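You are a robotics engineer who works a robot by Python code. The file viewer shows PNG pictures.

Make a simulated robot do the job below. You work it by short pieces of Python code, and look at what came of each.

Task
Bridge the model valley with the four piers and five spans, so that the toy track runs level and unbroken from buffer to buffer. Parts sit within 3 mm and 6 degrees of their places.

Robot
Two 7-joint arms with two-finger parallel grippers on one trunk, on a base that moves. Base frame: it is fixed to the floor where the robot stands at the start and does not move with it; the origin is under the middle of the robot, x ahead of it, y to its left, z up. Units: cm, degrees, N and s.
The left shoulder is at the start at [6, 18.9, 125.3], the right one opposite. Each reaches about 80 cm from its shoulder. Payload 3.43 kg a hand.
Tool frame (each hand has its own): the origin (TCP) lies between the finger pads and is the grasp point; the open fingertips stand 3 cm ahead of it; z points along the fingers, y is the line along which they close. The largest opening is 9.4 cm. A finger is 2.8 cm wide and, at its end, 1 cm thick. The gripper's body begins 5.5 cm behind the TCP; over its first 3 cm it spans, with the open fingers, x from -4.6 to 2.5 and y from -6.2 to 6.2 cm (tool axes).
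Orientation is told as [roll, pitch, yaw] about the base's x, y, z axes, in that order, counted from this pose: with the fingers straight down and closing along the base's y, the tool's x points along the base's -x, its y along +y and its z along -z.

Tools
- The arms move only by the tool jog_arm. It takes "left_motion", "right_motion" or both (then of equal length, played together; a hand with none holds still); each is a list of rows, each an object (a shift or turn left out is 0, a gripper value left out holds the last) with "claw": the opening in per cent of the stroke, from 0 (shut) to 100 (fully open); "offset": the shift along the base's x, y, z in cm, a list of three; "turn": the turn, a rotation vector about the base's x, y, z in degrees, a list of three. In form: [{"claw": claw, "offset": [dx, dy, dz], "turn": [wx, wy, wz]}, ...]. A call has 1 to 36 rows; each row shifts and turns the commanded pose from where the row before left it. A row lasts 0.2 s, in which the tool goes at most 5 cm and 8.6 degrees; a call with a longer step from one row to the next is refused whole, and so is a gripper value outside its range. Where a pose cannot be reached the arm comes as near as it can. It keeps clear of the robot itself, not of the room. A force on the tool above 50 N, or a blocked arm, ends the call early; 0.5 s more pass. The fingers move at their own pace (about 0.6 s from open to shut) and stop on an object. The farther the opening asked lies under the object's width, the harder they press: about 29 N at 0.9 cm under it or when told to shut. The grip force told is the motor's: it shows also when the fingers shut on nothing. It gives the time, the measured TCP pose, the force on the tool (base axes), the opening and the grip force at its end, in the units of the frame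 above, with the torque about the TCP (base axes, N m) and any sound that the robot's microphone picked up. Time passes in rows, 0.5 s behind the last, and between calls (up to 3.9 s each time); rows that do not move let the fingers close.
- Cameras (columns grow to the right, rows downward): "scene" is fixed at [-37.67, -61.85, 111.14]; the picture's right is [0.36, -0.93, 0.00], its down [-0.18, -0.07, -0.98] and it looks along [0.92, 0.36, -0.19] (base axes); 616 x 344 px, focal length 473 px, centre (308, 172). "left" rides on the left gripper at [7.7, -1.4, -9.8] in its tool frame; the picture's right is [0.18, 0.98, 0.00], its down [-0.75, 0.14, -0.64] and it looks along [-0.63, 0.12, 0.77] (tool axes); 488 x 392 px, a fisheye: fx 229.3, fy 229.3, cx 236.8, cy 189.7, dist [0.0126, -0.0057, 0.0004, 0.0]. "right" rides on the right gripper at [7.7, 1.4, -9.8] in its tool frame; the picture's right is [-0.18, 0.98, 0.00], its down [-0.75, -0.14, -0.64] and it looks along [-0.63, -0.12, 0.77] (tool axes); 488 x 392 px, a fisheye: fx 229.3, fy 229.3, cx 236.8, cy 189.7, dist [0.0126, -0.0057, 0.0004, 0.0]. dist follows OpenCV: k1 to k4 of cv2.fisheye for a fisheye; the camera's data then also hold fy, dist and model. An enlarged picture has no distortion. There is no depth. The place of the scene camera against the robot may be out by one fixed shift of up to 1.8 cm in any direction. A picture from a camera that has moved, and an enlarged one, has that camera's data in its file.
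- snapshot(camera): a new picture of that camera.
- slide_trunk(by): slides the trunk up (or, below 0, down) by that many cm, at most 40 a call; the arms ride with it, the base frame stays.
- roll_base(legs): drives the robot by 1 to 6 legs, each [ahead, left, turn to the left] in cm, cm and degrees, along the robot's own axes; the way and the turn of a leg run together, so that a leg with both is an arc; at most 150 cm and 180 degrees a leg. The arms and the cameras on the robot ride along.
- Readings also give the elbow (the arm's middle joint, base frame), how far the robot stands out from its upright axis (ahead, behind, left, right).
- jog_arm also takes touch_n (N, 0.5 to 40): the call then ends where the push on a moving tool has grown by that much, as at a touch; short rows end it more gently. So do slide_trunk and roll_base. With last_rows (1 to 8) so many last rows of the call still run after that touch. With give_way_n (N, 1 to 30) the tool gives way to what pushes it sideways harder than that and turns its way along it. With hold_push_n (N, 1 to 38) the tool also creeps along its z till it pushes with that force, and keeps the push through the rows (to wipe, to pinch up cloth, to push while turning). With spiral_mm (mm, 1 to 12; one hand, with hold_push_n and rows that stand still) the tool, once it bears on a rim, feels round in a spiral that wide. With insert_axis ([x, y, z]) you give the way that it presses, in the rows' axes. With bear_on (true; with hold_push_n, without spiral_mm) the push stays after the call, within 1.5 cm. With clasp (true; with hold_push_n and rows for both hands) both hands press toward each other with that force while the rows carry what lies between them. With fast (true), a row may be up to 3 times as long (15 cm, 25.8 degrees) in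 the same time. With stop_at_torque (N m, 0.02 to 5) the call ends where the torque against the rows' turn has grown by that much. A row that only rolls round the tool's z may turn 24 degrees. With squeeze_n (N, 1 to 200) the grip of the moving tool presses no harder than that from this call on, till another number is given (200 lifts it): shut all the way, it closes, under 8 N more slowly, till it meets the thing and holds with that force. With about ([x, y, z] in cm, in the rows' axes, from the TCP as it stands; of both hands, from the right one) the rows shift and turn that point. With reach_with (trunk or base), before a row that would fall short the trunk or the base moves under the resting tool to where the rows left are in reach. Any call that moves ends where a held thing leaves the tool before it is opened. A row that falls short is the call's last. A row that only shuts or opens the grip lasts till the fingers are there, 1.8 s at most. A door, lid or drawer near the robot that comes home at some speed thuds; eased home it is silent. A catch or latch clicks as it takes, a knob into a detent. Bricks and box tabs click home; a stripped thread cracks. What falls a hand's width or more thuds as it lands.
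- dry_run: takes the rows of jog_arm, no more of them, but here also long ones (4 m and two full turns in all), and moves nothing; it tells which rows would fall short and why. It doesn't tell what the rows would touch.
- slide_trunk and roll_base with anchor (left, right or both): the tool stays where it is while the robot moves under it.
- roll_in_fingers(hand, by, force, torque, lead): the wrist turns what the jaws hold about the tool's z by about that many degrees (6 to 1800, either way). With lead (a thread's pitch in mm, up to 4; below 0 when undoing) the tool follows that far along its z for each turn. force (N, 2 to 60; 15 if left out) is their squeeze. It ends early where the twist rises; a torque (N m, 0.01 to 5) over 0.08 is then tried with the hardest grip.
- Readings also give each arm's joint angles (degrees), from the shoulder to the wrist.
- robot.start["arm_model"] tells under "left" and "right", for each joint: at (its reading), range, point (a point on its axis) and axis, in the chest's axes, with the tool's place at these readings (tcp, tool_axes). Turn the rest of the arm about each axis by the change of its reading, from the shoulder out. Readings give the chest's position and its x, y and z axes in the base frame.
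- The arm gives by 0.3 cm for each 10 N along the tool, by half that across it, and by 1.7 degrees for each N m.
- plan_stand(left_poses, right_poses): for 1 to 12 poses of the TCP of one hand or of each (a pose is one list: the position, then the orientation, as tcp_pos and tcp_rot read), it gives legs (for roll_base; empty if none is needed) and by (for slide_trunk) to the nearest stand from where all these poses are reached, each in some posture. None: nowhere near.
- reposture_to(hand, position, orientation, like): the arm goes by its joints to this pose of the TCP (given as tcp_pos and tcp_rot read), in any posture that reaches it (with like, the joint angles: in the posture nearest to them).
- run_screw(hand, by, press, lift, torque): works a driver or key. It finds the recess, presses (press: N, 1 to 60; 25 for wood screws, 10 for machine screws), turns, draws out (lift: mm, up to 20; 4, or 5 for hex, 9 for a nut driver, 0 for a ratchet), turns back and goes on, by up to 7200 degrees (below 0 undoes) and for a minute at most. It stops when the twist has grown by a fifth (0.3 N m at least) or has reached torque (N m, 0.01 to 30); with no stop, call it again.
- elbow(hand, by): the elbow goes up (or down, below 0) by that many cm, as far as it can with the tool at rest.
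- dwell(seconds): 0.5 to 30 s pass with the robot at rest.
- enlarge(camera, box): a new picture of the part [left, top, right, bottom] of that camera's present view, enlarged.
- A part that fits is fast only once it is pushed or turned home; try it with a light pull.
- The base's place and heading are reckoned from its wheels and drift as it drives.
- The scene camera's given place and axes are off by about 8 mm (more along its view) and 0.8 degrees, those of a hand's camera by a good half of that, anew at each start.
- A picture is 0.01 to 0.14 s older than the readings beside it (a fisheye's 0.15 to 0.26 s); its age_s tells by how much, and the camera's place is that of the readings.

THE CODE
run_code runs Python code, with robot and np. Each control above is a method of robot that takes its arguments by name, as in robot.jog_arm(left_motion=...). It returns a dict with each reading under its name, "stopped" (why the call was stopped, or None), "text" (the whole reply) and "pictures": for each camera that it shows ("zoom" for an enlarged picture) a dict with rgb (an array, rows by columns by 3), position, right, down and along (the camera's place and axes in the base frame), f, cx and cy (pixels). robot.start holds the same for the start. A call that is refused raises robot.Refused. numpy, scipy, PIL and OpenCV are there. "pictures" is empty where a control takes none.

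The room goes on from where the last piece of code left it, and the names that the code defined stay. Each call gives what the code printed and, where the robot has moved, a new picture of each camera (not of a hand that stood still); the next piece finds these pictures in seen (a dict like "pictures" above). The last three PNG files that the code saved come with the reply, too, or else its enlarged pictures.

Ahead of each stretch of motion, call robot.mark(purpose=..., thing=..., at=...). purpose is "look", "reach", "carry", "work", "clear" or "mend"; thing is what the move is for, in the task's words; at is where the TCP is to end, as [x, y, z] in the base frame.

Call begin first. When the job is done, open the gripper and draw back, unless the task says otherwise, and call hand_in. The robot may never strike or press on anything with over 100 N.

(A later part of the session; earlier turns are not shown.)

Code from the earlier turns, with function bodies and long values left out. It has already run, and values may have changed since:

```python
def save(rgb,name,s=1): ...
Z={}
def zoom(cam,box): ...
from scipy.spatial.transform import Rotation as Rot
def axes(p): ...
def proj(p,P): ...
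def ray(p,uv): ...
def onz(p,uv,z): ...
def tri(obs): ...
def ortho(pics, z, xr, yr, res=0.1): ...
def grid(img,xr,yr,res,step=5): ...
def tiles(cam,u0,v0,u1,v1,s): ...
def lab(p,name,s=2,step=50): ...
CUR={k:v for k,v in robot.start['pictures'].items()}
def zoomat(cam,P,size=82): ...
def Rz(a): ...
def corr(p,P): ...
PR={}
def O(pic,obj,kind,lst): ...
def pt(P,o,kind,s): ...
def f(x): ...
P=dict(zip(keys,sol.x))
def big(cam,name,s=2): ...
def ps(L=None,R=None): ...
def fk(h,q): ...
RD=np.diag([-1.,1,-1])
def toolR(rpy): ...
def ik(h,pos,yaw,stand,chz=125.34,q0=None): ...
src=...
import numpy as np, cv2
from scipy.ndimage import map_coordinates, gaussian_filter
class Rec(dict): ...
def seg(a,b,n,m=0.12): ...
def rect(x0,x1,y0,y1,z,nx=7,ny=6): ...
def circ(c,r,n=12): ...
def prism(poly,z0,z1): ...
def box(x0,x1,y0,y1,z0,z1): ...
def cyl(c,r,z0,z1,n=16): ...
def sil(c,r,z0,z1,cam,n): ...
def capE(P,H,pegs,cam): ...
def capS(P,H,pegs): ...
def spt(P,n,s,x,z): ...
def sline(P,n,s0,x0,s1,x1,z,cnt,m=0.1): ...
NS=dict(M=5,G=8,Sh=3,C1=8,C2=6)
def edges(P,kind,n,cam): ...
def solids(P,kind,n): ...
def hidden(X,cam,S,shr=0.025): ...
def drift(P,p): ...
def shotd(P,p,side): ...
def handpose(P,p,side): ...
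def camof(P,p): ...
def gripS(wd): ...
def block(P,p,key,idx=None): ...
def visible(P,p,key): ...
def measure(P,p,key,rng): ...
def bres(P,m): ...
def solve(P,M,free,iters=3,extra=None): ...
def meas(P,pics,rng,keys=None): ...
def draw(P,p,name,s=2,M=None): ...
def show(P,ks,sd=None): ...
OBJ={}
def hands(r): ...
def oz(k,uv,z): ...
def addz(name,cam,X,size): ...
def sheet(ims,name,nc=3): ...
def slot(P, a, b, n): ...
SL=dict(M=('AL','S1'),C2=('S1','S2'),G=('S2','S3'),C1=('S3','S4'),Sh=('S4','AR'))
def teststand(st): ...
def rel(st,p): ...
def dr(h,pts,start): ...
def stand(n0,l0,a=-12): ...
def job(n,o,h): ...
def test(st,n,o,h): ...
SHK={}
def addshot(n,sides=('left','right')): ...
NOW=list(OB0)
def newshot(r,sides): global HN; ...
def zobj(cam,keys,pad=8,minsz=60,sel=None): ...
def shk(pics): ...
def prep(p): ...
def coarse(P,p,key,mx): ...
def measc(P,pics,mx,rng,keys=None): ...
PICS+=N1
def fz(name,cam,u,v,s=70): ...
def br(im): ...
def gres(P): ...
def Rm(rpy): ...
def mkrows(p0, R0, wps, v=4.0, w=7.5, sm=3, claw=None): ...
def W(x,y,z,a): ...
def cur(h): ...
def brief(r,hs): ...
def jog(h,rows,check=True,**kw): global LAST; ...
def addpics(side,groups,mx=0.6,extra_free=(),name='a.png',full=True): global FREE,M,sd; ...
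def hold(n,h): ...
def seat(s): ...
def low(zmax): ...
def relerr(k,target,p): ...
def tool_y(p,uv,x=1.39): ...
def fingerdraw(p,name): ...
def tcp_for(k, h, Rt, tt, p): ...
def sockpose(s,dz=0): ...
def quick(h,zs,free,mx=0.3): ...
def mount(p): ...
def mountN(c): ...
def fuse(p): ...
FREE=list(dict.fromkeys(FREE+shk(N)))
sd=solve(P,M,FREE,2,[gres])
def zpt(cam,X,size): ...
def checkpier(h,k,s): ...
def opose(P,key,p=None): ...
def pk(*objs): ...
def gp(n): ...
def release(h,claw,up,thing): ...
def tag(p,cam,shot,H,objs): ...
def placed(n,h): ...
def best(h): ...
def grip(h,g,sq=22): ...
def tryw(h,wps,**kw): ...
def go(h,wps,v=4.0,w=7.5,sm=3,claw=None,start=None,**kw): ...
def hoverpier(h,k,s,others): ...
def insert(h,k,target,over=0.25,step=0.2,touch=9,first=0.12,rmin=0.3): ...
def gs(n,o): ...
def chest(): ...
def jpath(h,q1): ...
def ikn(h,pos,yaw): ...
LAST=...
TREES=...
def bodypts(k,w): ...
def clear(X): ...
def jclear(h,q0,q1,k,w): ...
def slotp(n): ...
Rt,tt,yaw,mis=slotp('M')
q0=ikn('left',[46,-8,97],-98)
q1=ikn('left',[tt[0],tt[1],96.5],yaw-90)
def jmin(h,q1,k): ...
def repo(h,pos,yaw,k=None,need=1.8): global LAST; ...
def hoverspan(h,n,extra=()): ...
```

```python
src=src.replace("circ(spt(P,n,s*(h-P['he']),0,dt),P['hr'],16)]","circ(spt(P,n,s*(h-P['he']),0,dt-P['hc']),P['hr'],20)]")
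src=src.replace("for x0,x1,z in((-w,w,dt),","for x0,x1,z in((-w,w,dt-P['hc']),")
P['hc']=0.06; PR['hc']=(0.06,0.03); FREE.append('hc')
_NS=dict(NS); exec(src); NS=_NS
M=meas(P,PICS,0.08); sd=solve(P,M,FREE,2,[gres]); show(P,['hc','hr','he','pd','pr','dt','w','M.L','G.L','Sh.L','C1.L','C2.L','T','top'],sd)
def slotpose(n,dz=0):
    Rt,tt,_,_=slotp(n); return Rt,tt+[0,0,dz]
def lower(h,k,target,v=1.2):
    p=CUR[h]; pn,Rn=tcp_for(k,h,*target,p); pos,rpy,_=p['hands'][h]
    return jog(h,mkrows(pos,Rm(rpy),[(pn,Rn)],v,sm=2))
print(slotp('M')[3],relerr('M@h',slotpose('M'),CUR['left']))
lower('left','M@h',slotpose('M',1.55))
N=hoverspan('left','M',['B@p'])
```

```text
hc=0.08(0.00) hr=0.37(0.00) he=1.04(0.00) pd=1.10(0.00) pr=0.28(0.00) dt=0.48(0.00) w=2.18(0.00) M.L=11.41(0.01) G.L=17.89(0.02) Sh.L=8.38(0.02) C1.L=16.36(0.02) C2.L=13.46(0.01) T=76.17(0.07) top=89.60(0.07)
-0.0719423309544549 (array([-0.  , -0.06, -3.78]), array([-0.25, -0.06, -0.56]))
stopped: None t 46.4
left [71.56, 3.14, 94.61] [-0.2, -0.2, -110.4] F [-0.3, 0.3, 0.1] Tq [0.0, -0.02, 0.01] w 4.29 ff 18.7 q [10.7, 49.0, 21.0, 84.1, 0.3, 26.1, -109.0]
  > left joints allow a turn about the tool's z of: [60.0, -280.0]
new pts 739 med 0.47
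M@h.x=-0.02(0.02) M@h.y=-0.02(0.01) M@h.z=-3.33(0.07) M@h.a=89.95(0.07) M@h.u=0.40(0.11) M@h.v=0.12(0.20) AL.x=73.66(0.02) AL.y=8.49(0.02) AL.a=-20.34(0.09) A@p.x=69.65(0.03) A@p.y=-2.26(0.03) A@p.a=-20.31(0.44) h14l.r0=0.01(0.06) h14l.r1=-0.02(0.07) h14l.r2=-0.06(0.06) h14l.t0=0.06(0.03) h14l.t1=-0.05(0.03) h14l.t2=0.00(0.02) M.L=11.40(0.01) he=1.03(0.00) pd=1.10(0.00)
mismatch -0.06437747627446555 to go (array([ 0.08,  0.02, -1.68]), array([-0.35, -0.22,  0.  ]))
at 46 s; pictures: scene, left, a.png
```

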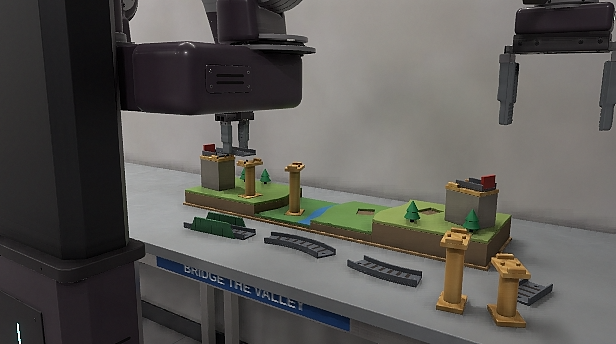

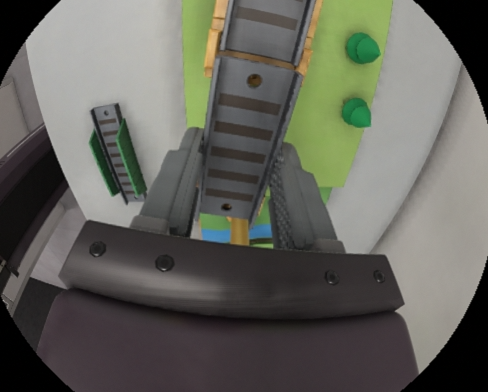

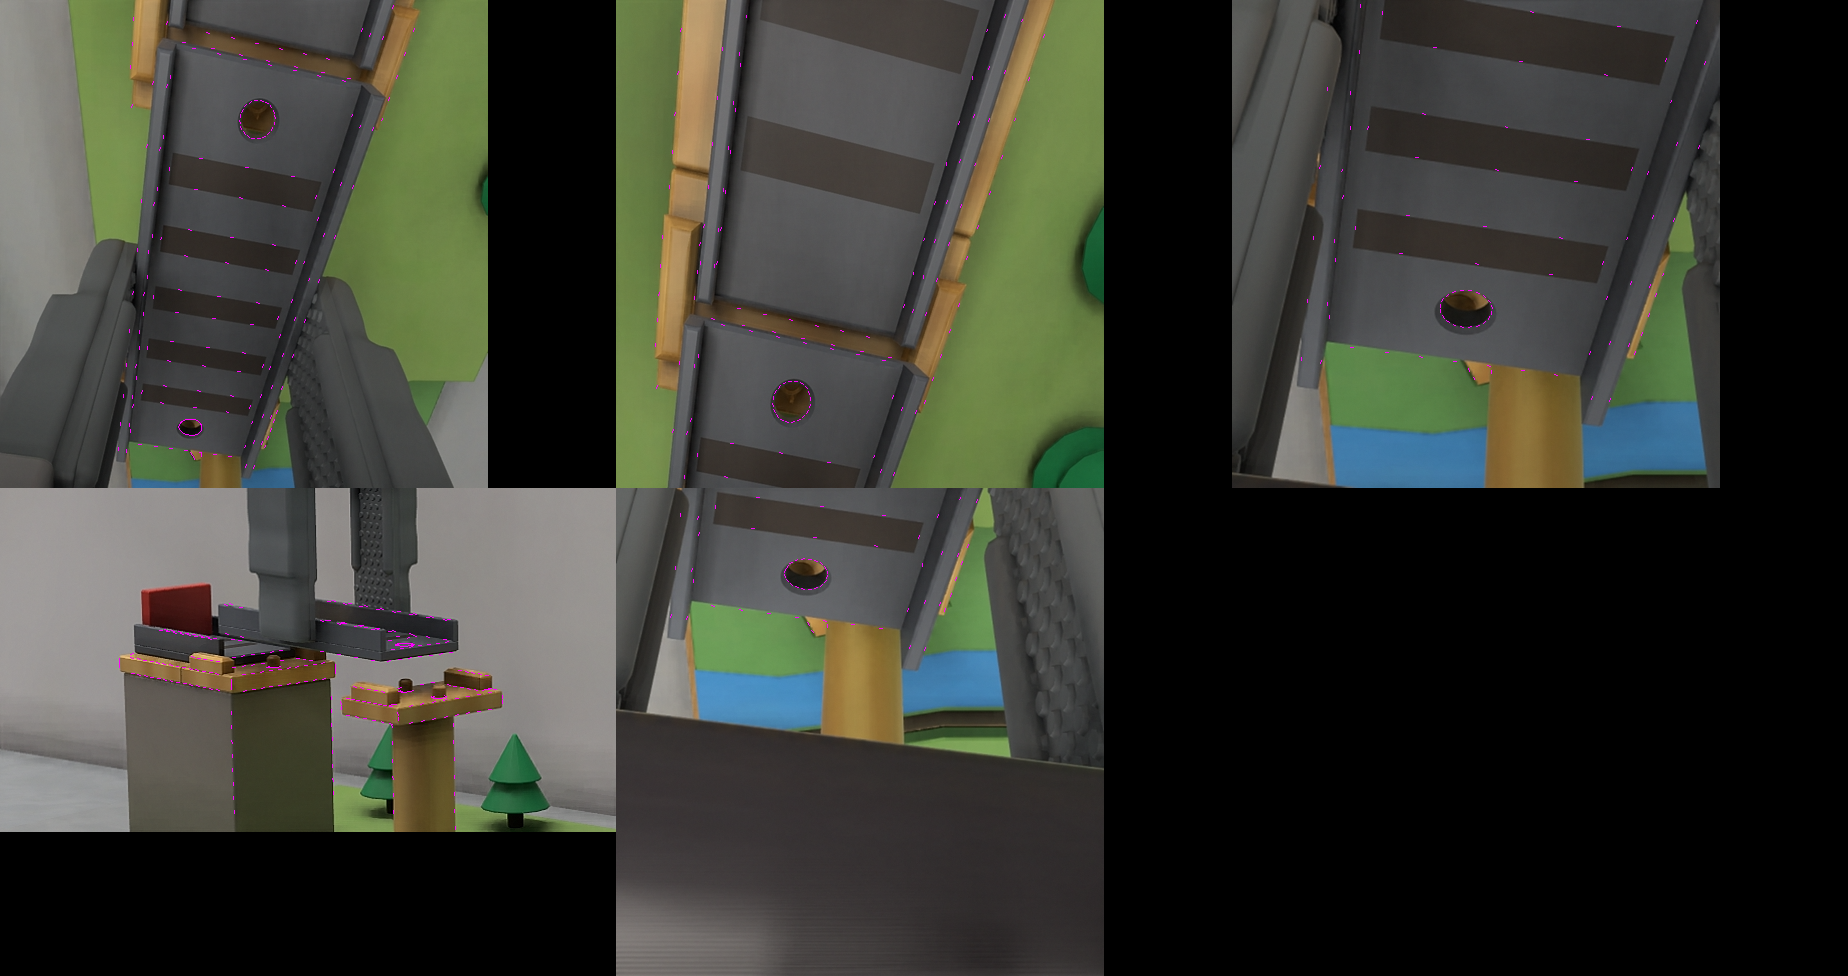

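```python
insert('left','M@h',slotpose('M'),over=0.2,step=0.22,touch=7,first=0.1,rmin=0.4)
def checkspan(h,n):
    k=n+'@h'; m=dict(S1='A@p',S2='B@p',S3='C@p',S4='D@p'); a,b=[m.get(x,x) for x in SL[n]]
    newshot(LAST,(h,)); hi=lambda X:X[:,2]>P['top']-1
    zs=[zobj(h,[k]),zobj(h,[a],sel=hi),zobj(h,[b],sel=hi),zobj('scene',[k,a,b],pad=3,minsz=57,sel=hi)]
    N,s_=quick(h,zs,pk(k)); show(P,pk(k)+shk(N),s_); e=relerr(k,slotpose(n),CUR[h]); print('to go',e)
    sheet([draw(P,p,None,1) for p in N[:3]],'a.png',3); lab(N[3],'b.png'); return e
e=checkspan('left','M')
```

```text
corr [ 0.08  0.02 -1.68] [0. 0. 0.] expected seat z 92.92194239766204
stopped: stopped in row 10 (left hand): the force on the tool changed by as much as was asked; the commanded pose now lies on the row's line, as far along as the tool got t 49.2
left [71.8, 3.13, 92.96] [-0.1, 0.1, -110.2] F [-1.7, 1.2, 2.2] Tq [-0.05, 0.0, 0.05] w 4.29 ff 19.5 q [10.7, 51.7, 21.3, 82.1, 0.2, 25.0, -108.7]
  > left joints allow a turn about the tool's z of: [60.0, -280.0]
  > stopped in row 10 (left hand): the force on the tool changed by as much as was asked; the commanded pose now lies on the row's line, as far along as the tool got
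pts 575 med 0.49
M@h.x=-0.02(0.00) M@h.y=-0.02(0.00) M@h.z=-3.32(0.01) M@h.a=89.94(0.04) M@h.u=0.42(0.08) M@h.v=0.08(0.17) h15l.r0=-0.02(0.06) h15l.r1=0.01(0.07) h15l.r2=-0.06(0.05) h15l.t0=-0.05(0.01) h15l.t1=-0.05(0.03) h15l.t2=-0.09(0.01)
to go (array([-0.07,  0.  , -0.04]), array([-0.43,  0.01, -0.15]))
at 49 s; pictures: scene, left, a.png, b.png
```

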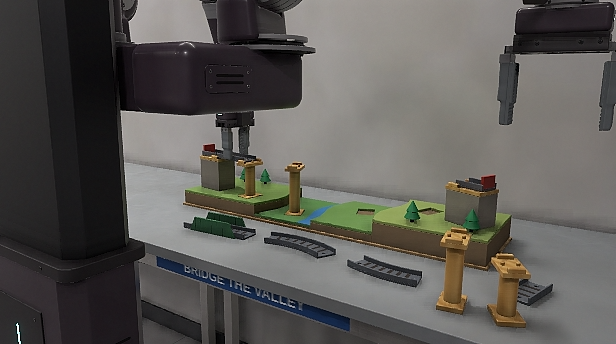

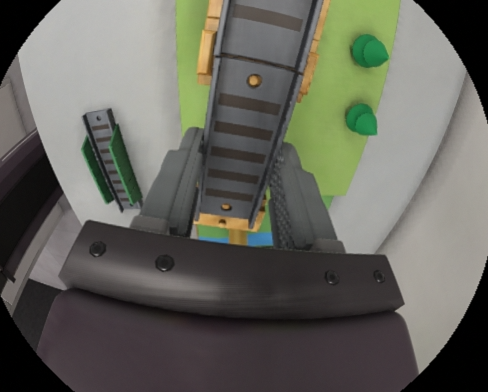

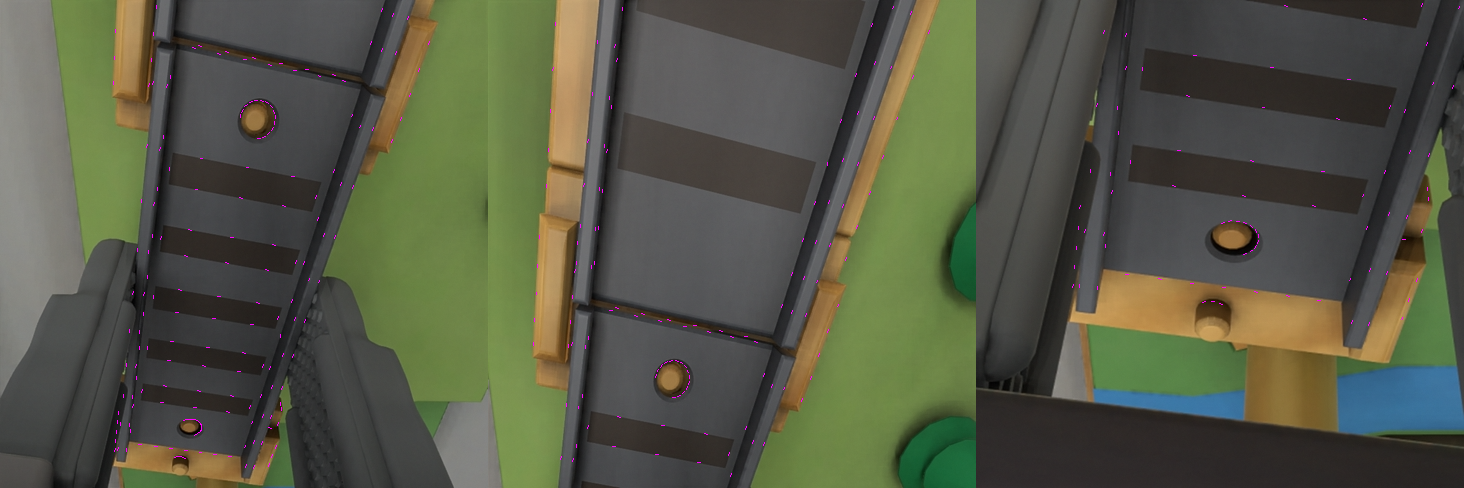

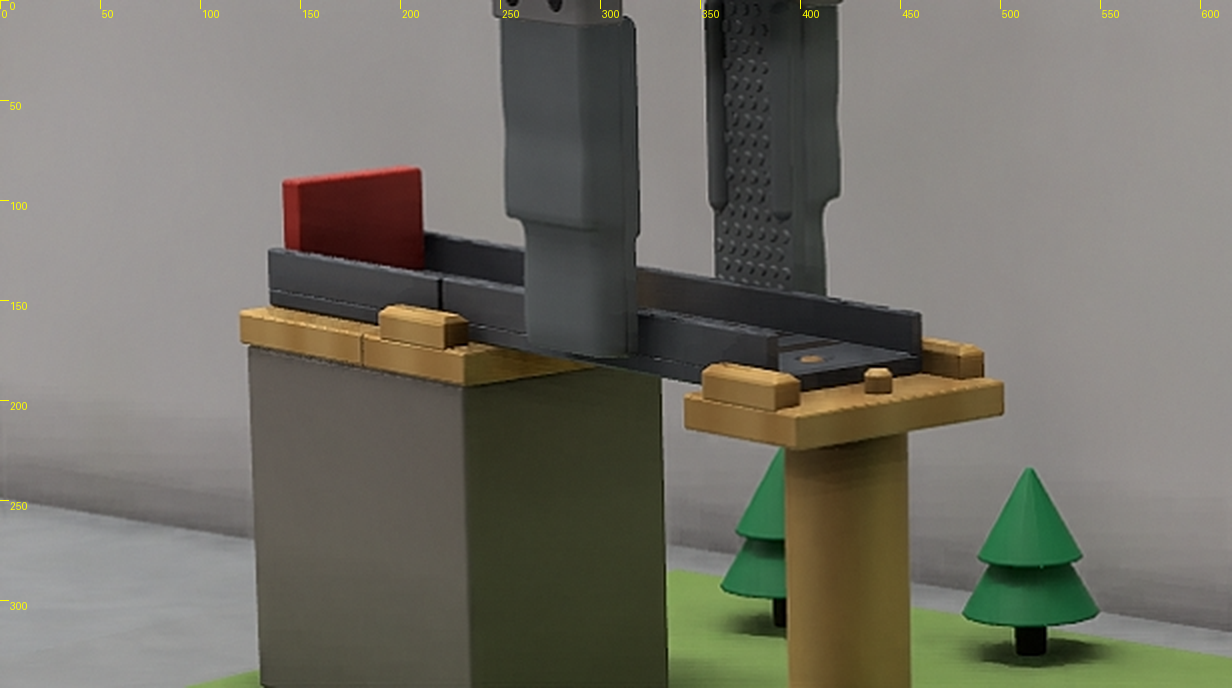

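```python
placed('M','left')
release('left',68,6,'medium straight span')
def pclear(h,wps,k=None,w=None,**kw):
    p,R=cur(h); rows=mkrows(p,R,wps,**kw); B=bodypts(k,w or LAST[h+'_gripper_width']); o=[]
    for r in rows:
        for f in(.5,.5):
            p=p+f*np.array(r['offset']); R=Rot.from_rotvec(f*np.array(r['turn']),degrees=True)*R; o.append(clear(B@R.as_matrix().T+p))
    return o[1::2]
g=gs('C2',-90); p,R=cur('left'); Rt,tt,yaw,mis=slotp('C2'); print(g,tt,yaw,mis)
wp=[(p+[0,0,5],R),W(59,-17,96,-109),W(g[0]+1.5,g[1]+2.5,87,g[3]),W(g[0],g[1],g[2]+4.5,g[3])]
print(tryw('left',wp,v=[2.5,4,4,2])); print(pclear('left',wp,v=[2.5,4,4,2]))
print(robot.dry_run(left_motion=mkrows(p,R,wp+[W(*g),W(g[0],g[1],84,g[3]),W(56,-27,96,-102),W(tt[0],tt[1],96.5,yaw-90)],4.9,sm=1))['text'])
print(ikn('left',g[:3],g[3]),ikn('left',[59,-17,96],-109))
```

```text
stopped: None t 50.0
left [71.78, 3.09, 92.92] [-0.1, 0.1, -110.2] F [0.2, -0.1, 0.7] Tq [0.0, -0.03, 0.01] w 6.43 ff 0.1 q [10.6, 51.7, 21.3, 82.2, 0.1, 24.9, -108.6]
  > left joints allow a turn about the tool's z of: [60.0, -280.0]
[  42.26  -44.62   79.41 -108.36] [68.18 -8.85 89.6 ] -4.929348547181007 -0.030121845825309634
('every row is in reach', 20)
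[('M@p', 1.0), ('M@p', 1.4), ('M@p', 3.2), ('M@p', 3.6), ('M@p', 3.3), ('A@p', 3.8), ('B@p', 3.5), ('B@p', 3.2), ('B@p', 2.6), ('B@p', 4.6), ('B@p', 6.4), ('land', 7.8), ('land', 6.7), ('land', 5.5), ('land', 4.3), ('land', 5.5), ('land', 5.7), ('C2', 4.8), ('C2', 3.8), ('C2', 3.4)]
every row is in reach
[-62.15  92.55   8.46  38.33  -0.02  40.76 -33.69] [-23.05  36.37  30.55  94.71  -0.24  18.43 -73.23]
at 50 s; pictures: scene, left
```

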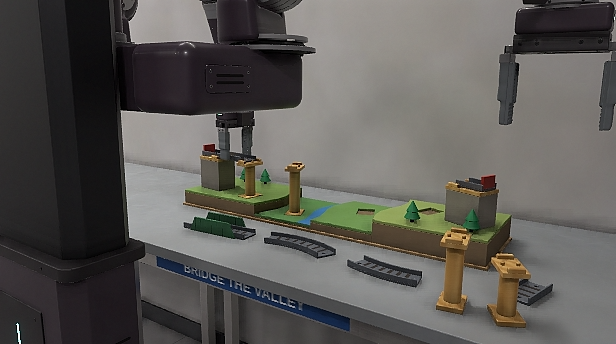

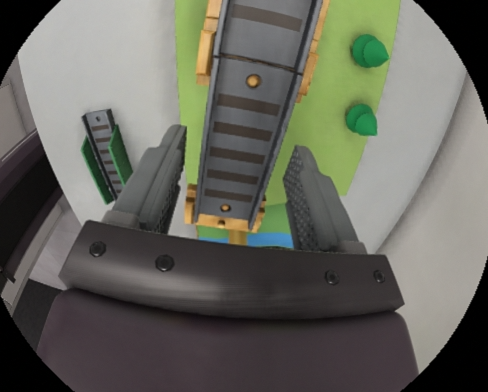

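```python
robot.mark(purpose='reach',thing='shorter curved span',at=[float(x) for x in g[:3]])
wp[1]=W(59,-17,96.8,-109)
go('left',wp,v=[2.5,4,4,2])
newshot(LAST,('left',))
N=addpics('left',[['C2'],['C1'],['C'],['Sh'],zobj('scene',['M@p','A@p','B@p'],pad=3,minsz=57)],0.4)
show(P,pk('C2','M@p','A@p','B@p')+['T','top']+shk(N),sd); print(LAST['chest position'])
```

```text
stopped: None t 54.5
left [42.3, -44.47, 83.92] [0.2, -0.2, -108.7] F [0.6, -0.7, 0.0] Tq [0.02, 0.03, 0.01] w 6.43 ff 0.0 q [-62.0, 80.8, 11.3, 50.5, 0.0, 37.1, -34.1]
  > left joints allow a turn about the tool's z of: [130.0, -200.0]
new pts 611 med 0.5
C2.x=42.26(0.03) C2.y=-44.62(0.02) C2.a=-18.32(0.05) M@p.x=71.76(0.05) M@p.y=3.06(0.07) M@p.a=-20.40(0.65) A@p.x=69.65(0.03) A@p.y=-2.25(0.02) A@p.a=-20.29(0.39) B@p.x=68.49(0.02) B@p.y=-15.60(0.02) B@p.a=10.09(0.19) T=76.16(0.07) top=89.59(0.07) h16l.r0=-0.02(0.07) h16l.r1=-0.00(0.07) h16l.r2=-0.07(0.06) h16l.t0=0.00(0.03) h16l.t1=-0.04(0.03) h16l.t2=0.01(0.03)
[18.69, -12.92, 125.36]
at 54 s; pictures: scene, left, a.png
```

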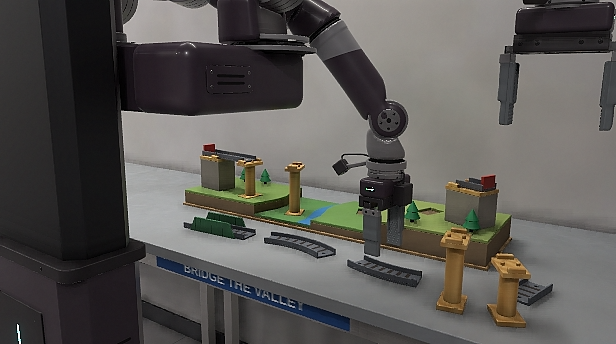

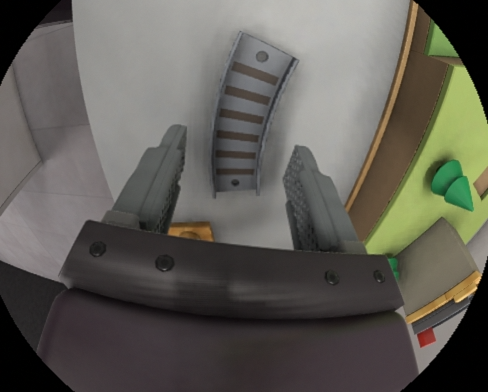

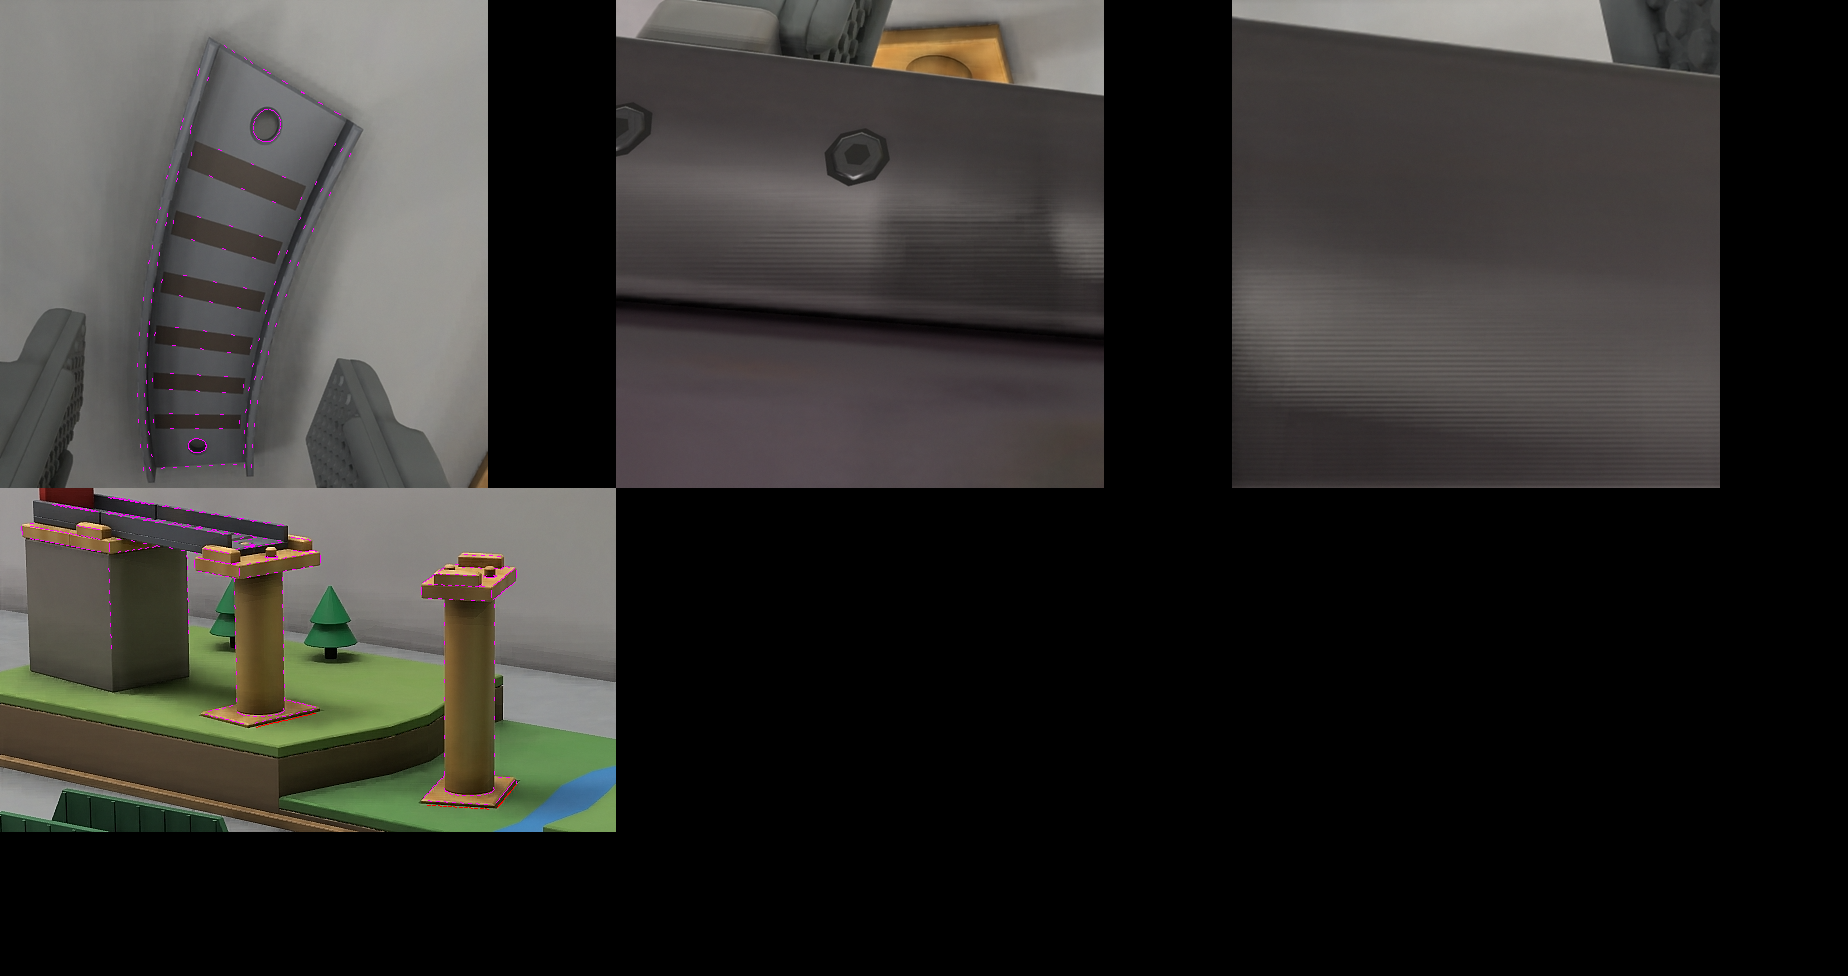

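```python
grip('left',gs('C2',-90))
assert 4.1<LAST['left_gripper_width']<4.6
hold('C2','left')
newshot(LAST,('left',))
N,s_=quick('left',[zobj('left',['C2@h']),zobj('scene',['C2@h'],pad=3,minsz=57)],pk('C2@h')); show(P,pk('C2@h'),s_)
pn,Rn=tcp_for('C2@h','left',*slotpose('C2',1.65),CUR['left']); p,R=cur('left'); print(pn,Rn.as_euler('xyz',degrees=True))
yw=Rn.as_euler('xyz',degrees=True)[2]
wp=[(p+[0,0,4.5],R),W(55,-27,96.8,-102),W(pn[0],pn[1],97.2,yw),W(*pn,yw)]
c=pclear('left',wp,'C2@h',v=[2.5,4,3.5,1.2]); print(c)
assert min(x[1] for x in c[2:-4])>1.8
robot.mark(purpose='carry',thing='shorter curved span to the first and second piers',at=[float(pn[0]),float(pn[1]),float(pn[2]-1.65)])
go('left',wp,v=[2.5,4,3.5,1.2])
N=hoverspan('left','C2',['M@p'])
```

```text
stopped: None t 57.7
left [42.29, -44.65, 79.64] [0.0, 0.1, -108.6] F [0.2, 0.8, -0.4] Tq [-0.05, 0.01, -0.01] w 4.33 ff 20.0 q [-62.0, 93.7, 2.9, 44.4, 0.0, 38.8, -34.2]
  > left joints allow a turn about the tool's z of: [130.0, -200.0]
C2@h.x=-0.02 C2@h.y=-0.04 C2@h.z=-3.48 C2@h.a=90.28 C2@h.u=0.00 C2@h.v=0.00
pts 270 med 0.44
C2@h.x=-0.06(0.01) C2@h.y=-0.07(0.01) C2@h.z=-3.47(0.02) C2@h.a=90.21(0.11) C2@h.u=0.01(0.12) C2@h.v=0.34(0.28)
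[68.25 -8.96 94.76] [  0.35  -0.01 -95.15]
[('table', 0.7), ('table', 2.4), ('C1', 4.3), ('C1', 5.4), ('land', 5.7), ('land', 5.0), ('land', 7.0), ('tree2', 8.7), ('B@p', 8.4), ('B@p', 6.1), ('B@p', 3.7), ('B@p', 3.3), ('B@p', 3.4), ('B@p', 3.5), ('M@p', 3.1), ('M@p', 2.4), ('M@p', 1.5), ('M@p', 0.7), ('M@p', 0.3)]
stopped: None t 61.7
left [68.34, -9.0, 94.65] [0.0, -0.2, -95.0] F [0.0, 0.2, -0.2] Tq [-0.03, -0.03, -0.02] w 4.33 ff 19.6 q [-6.2, 49.7, 16.5, 91.0, 0.6, 22.7, -77.0]
  > left joints allow a turn about the tool's z of: [90.0, -250.0]
new pts 845 med 0.49
C2@h.x=-0.07(0.02) C2@h.y=-0.07(0.01) C2@h.z=-3.46(0.07) C2@h.a=90.19(0.07) C2@h.u=0.20(0.13) C2@h.v=0.43(0.30) A@p.x=69.65(0.02) A@p.y=-2.25(0.02) A@p.a=-20.21(0.32) B@p.x=68.50(0.02) B@p.y=-15.60(0.02) B@p.a=10.12(0.17) h18l.r0=0.02(0.06) h18l.r1=-0.02(0.07) h18l.r2=-0.03(0.06) h18l.t0=-0.01(0.02) h18l.t1=-0.02(0.03) h18l.t2=0.03(0.02) C2.L=13.47(0.01) he=1.04(0.00) pd=1.10(0.00)
mismatch -0.02986098662050729 to go (array([-0.01,  0.13, -1.69]), array([-0.06, -0.41, -0.05]))
at 62 s; pictures: scene, left, a.png
```

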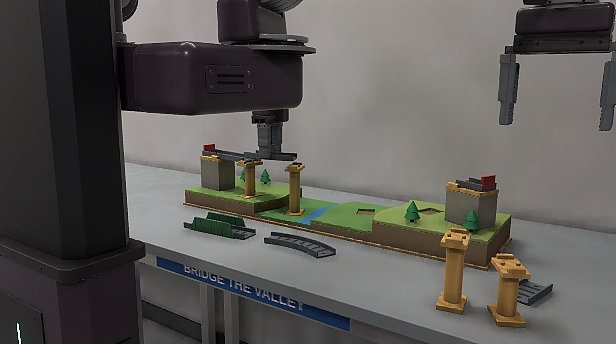

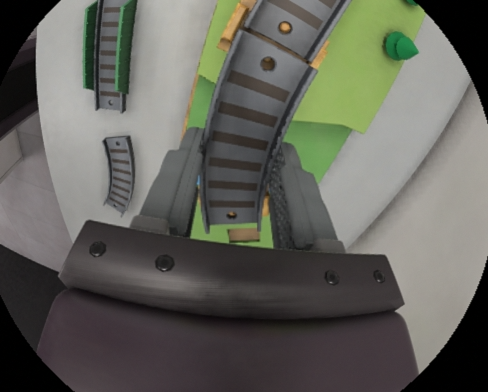

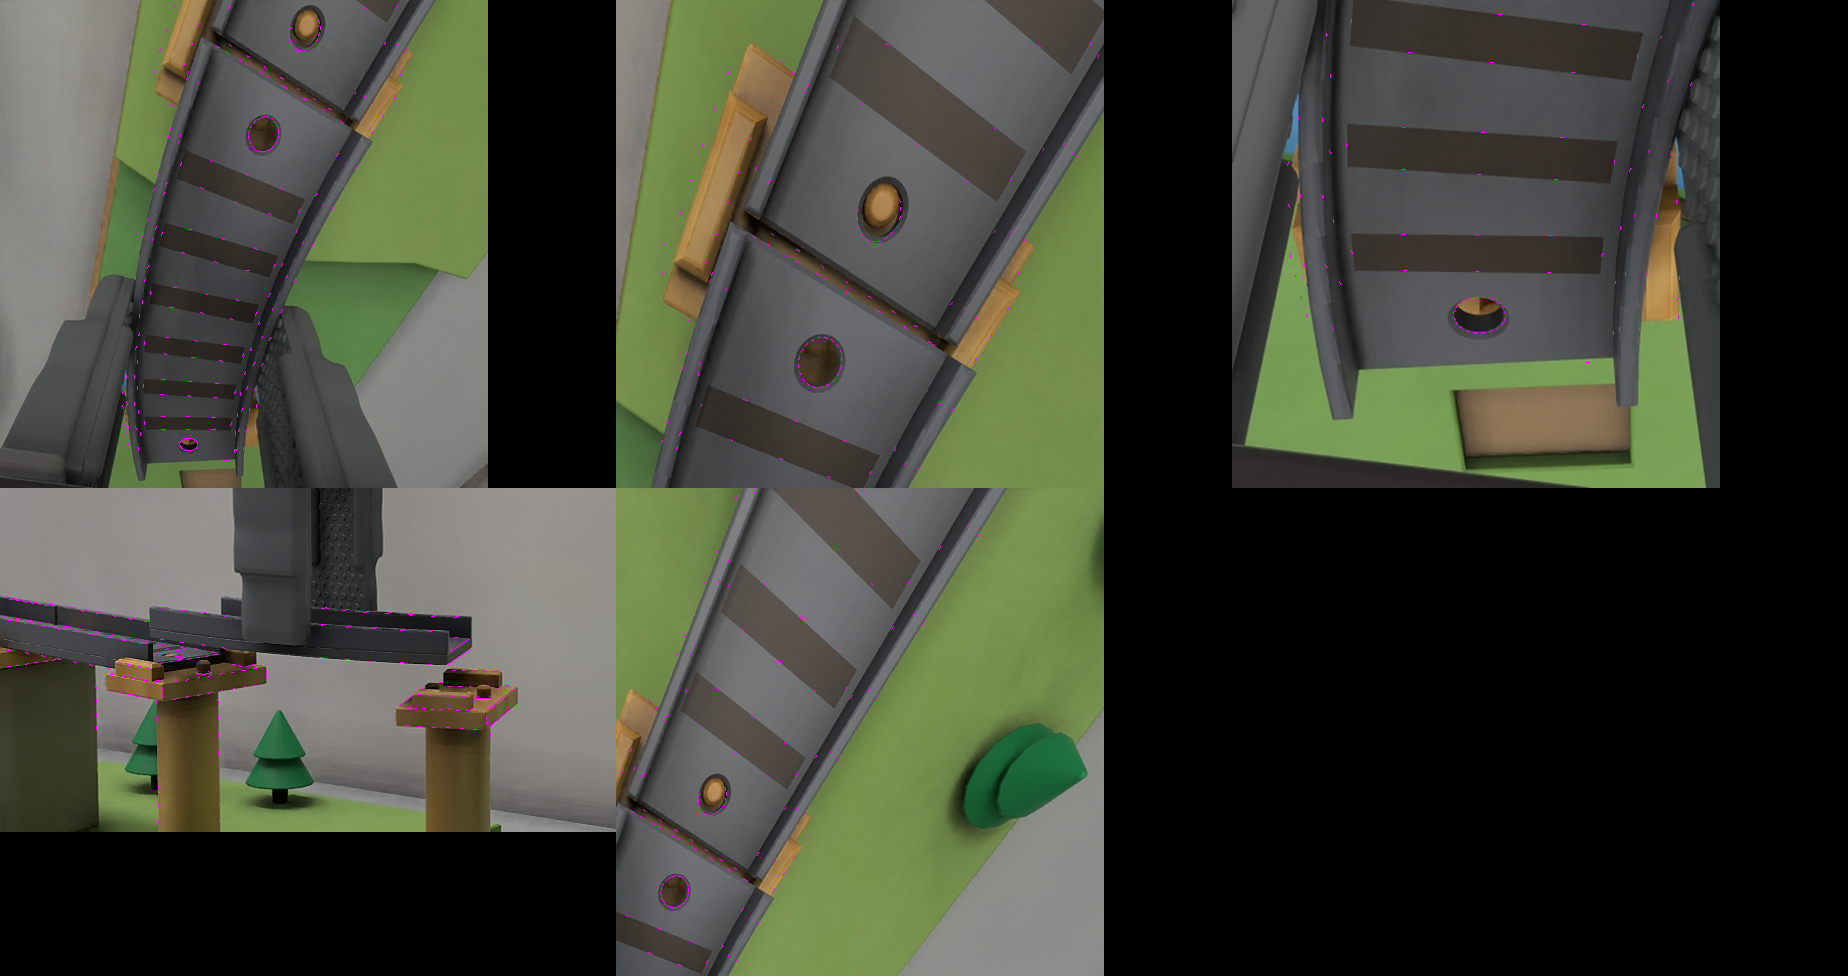

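```python
SUP={'AL':'AL','AR':'AR','S1':'A@p','S2':'B@p','S3':'C@p','S4':'D@p'}
def bump(s,since=None):
    global M
    old=SUP[s]; new=old+'+'; OBJ[new]=dict(OBJ[old]); SUP[s]=new
    for k in 'xya': P[new+'.'+k]=P[old+'.'+k]; PR[new+'.'+k]=(P[old+'.'+k],0.1 if k!='a' else 1.)
    NOW[NOW.index(old)]=new; FREE.extend(pk(new))
    if since is not None:
        for p in PICS+list(CUR.values()):
            if p.get('shot',0)>=since: p['objs']=[new if o==old else o for o in p['objs']]
        M=[m for m in M if not(m['key']==old and m['p']['shot']>=since)]
def slotp(n):
    a,b=[SUP[x] for x in SL[n]]; x,y,yaw,mis=slot(P,a,b,n); return Rz(yaw),np.array([x,y,P['top']]),yaw,mis
bump('S1',16)
def refit(pics,mx=0.3):
    global M,sd
    M0=[m for m in M if not any(m['p'] is p for p in pics)]
    Mn=measc(P,pics,mx,0.1); sd=solve(P,M0+Mn,FREE,2,[gres])
    for rng in(0.12,0.08): Mn=meas(P,pics,rng); sd=solve(P,M0+Mn,FREE,1,[gres])
    M=M0+Mn
rec=[p for p in PICS if p['shot']>=16]
refit(rec)
show(P,pk('C2@h','A@p','A@p+','B@p','M@p','S1')+shk(N),sd); print(slotp('C2')[3],relerr('C2@h',slotpose('C2'),CUR['left']))
draw(P,N[1],'a.png',2); draw(P,N[2],'b.png',2); draw(P,N[3],'c.png',2)
```

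```text
C2@h.x=-0.07(0.02) C2@h.y=-0.07(0.01) C2@h.z=-3.46(0.07) C2@h.a=90.20(0.07) C2@h.u=0.23(0.13) C2@h.v=0.50(0.30) A@p.x=69.65(0.03) A@p.y=-2.26(0.02) A@p.a=-20.31(0.44) A@p+.x=69.64(0.03) A@p+.y=-2.25(0.02) A@p+.a=-19.97(0.44) B@p.x=68.49(0.02) B@p.y=-15.60(0.02) B@p.a=10.12(0.17) M@p.x=71.75(0.03) M@p.y=3.06(0.03) M@p.a=-20.56(0.20) S1.x=69.68(0.02) S1.y=-2.28(0.02) S1.a=-20.17(0.19) h18l.r0=0.04(0.06) h18l.r1=-0.03(0.07) h18l.r2=-0.00(0.06) h18l.t0=0.01(0.02) h18l.t1=0.03(0.03) h18l.t2=0.03(0.02)
-0.02915170421540303 (array([-0.04,  0.07, -1.68]), array([-0.12, -0.46, -0.1 ]))
at 62 s; pictures: a.png, b.png, c.png
```

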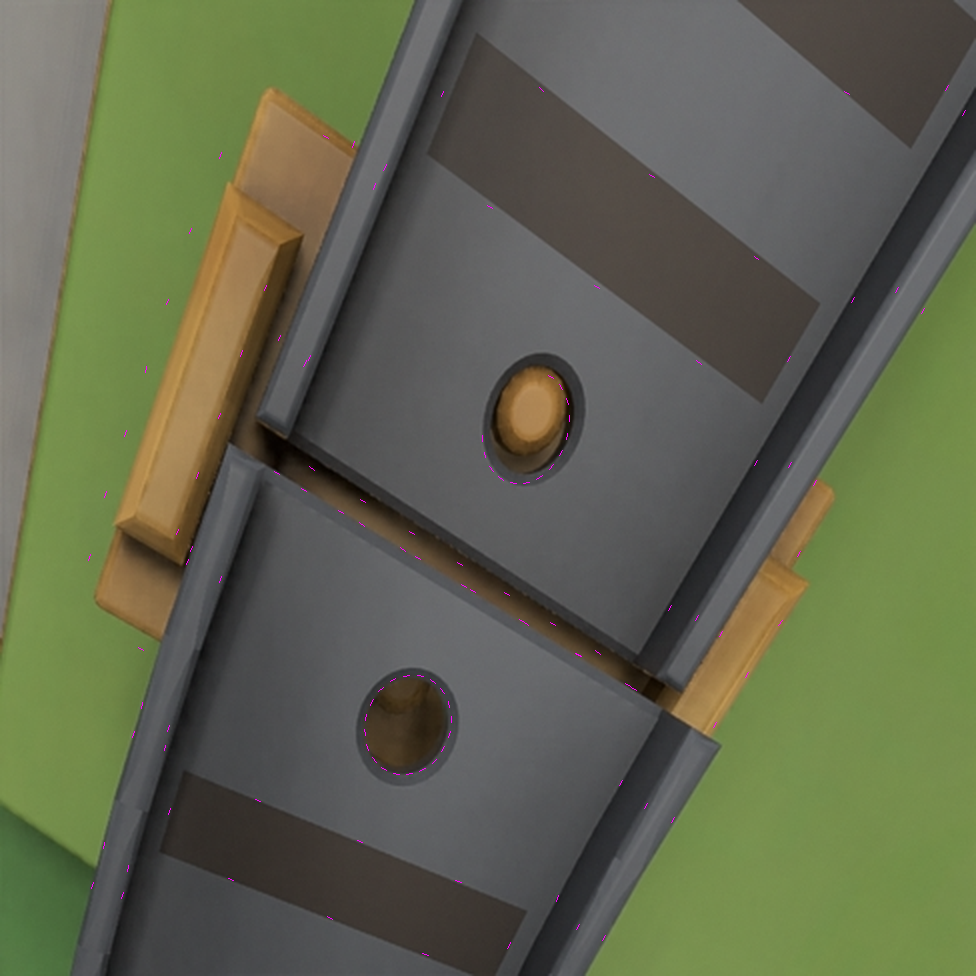

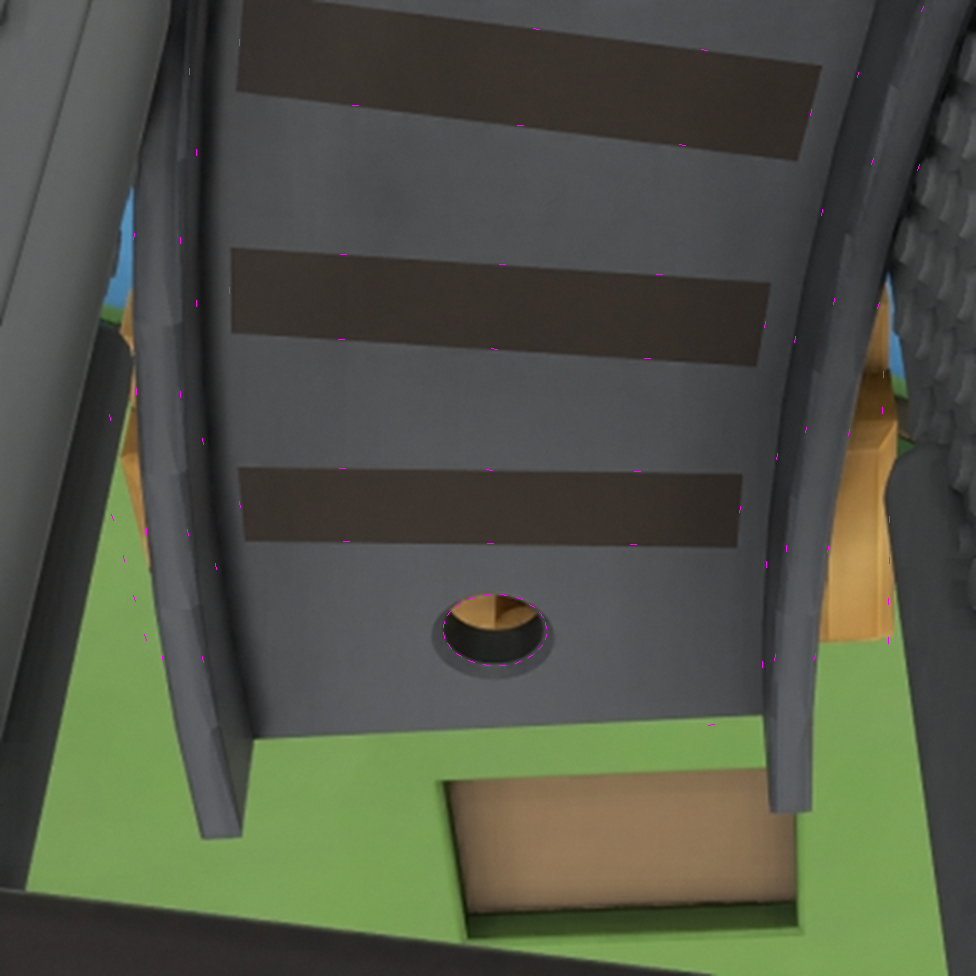

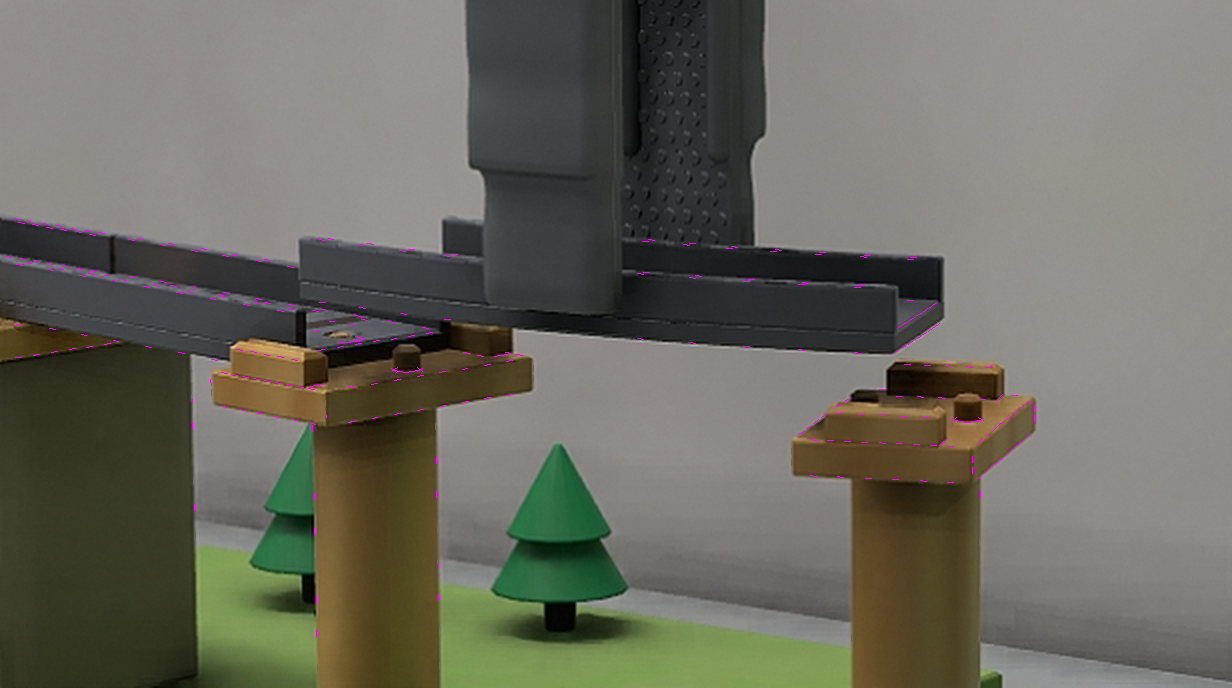

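```python
ex=[zobj('left',[k]) for k in('G','C1','S3')]; PICS.extend(ex)
hp=[p for p in N if p['cam']=='left']+ex
def escore(P,pics,keys):
    tot={}
    for p in pics:
        prep(p)
        if 'gx' not in p: p['gy'],p['gx']=[a.astype(np.float32) for a in np.gradient(gaussian_filter(p['sm'],(1,1,0)),axis=(0,1))]
        for k in keys:
            if k not in p['objs'] or k in p['skip']: continue
            c=p.setdefault('vis',{})
            if k not in c: c[k]=visible(P,p,k)
            ok,_,nr,sc=c[k]
            if ok.sum()<4: continue
            cam,X,_=block(P,p,k,np.where(ok)[0]); uv=proj(cam,X); h,w=p['rgb'].shape[:2]
            u=np.clip(np.round(uv[:,0]-.5).astype(int),0,w-1); v=np.clip(np.round(uv[:,1]-.5).astype(int),0,h-1)
            g=np.linalg.norm(p['gx'][v,u]*nr[ok,0,None]+p['gy'][v,u]*nr[ok,1,None],axis=-1)
            tot[k]=tot.get(k,0)+np.minimum(g,10).sum()
    return tot
keys=['A@p+','B@p','M@p','G','C1','S3']; s='h18l'; b0,b1=P[s+'.t0'],P[s+'.t1']; res={}
gr=np.arange(-.3,.301,.03)
for dx in gr:
    for dy in gr[5:-5]:
        P[s+'.t0'],P[s+'.t1']=b0+dx,b1+dy; res[(round(dx,2),round(dy,2))]=escore(P,hp,keys)
P[s+'.t0'],P[s+'.t1']=b0,b1
for k in keys:
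    o=sorted(res,key=lambda d:-res[d].get(k,0))[:3]; print(k,[(tuple(map(float,d)),int(res[d].get(k,0))) for d in o])
print(HN['left'],HN['rawleft'])
sheet([draw(P,p,None,1) for p in ex],'a.png')
```

```text
A@p+ [((-0.15, -0.0), 335), ((-0.12, 0.06), 335), ((-0.09, 0.15), 329)]
B@p [((-0.27, 0.15), 55), ((-0.24, 0.15), 55), ((-0.24, -0.09), 52)]
M@p [((-0.0, -0.0), 1276), ((-0.03, -0.0), 1218), ((0.03, -0.03), 1199)]
G [((-0.3, -0.0), 683), ((-0.3, -0.03), 679), ((-0.21, -0.03), 670)]
C1 [((-0.3, -0.15), 816), ((-0.3, -0.09), 730), ((-0.3, -0.12), 698)]
S3 [((-0.3, -0.15), 0), ((-0.3, -0.12), 0), ((-0.3, -0.09), 0)]
(array([68.26, -9.02, 94.69]), array([  0.01,  -0.19, -95.01]), 4.33) (array([68.34, -9.  , 94.65]), array([  0. ,  -0.2, -95. ]), array([68.19, -9.05, 94.74]))
at 62 s; pictures: a.png
```

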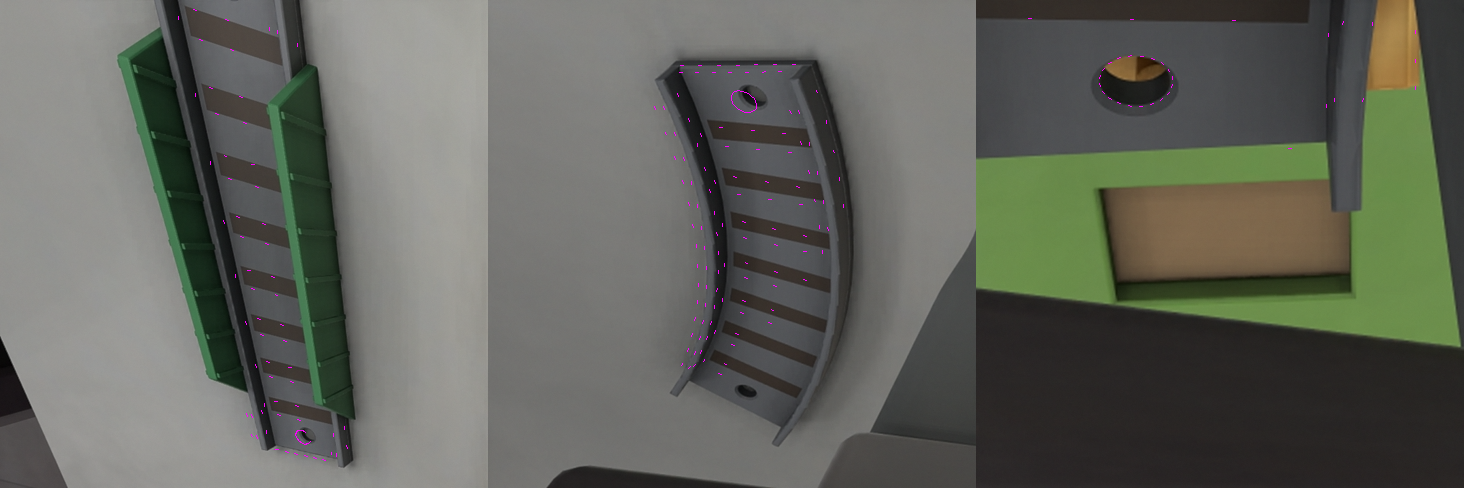

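```python
r=robot.snapshot(camera='left')['pictures']['left']; print(r['position'],r['age_s'],CUR['left']['position'],CUR['left']['age_s'])
print(np.abs(r['rgb'].astype(int)-CUR['left']['rgb'].astype(int)).mean())
ks=SHK['h18l']; old={k:PR[k] for k in ks}
for k in ks: PR[k]=(0,0.5)
Mx=measc(P,ex[:2],0.9,0.15,keys=['G','C1'])
Q=dict(P); s_=solve(Q,Mx,ks,6); show(Q,ks,s_)
for rng in(.2,.12,.1):
    Mx=meas(Q,hp,rng,keys=['G','C1','A@p+','B@p']); s_=solve(Q,Mx,ks,3); show(Q,ks,s_)
sheet([draw(Q,p,None,1) for p in ex[:2]+[N[1],N[2]]],'a.png',2)
```

```text
[ 67.47  -1.17 104.54] 0.246 [ 67.55  -1.15 104.5 ] 0.246
11.141400412624066
h18l.t0=-0.10(0.09) h18l.r0=0.10(0.14) h18l.t1=-0.04(0.06) h18l.r1=0.01(0.28) h18l.t2=0.37(0.09) h18l.r2=-0.09(0.08)
h18l.t0=-0.16(0.02) h18l.r0=0.02(0.06) h18l.t1=-0.01(0.02) h18l.r1=-0.12(0.10) h18l.t2=0.39(0.04) h18l.r2=-0.05(0.04)
h18l.t0=-0.15(0.03) h18l.r0=0.00(0.07) h18l.t1=0.00(0.03) h18l.r1=-0.07(0.10) h18l.t2=0.37(0.04) h18l.r2=-0.03(0.04)
h18l.t0=-0.15(0.03) h18l.r0=0.00(0.07) h18l.t1=0.00(0.03) h18l.r1=-0.07(0.10) h18l.t2=0.37(0.04) h18l.r2=-0.03(0.04)
at 62 s; pictures: a.png
```

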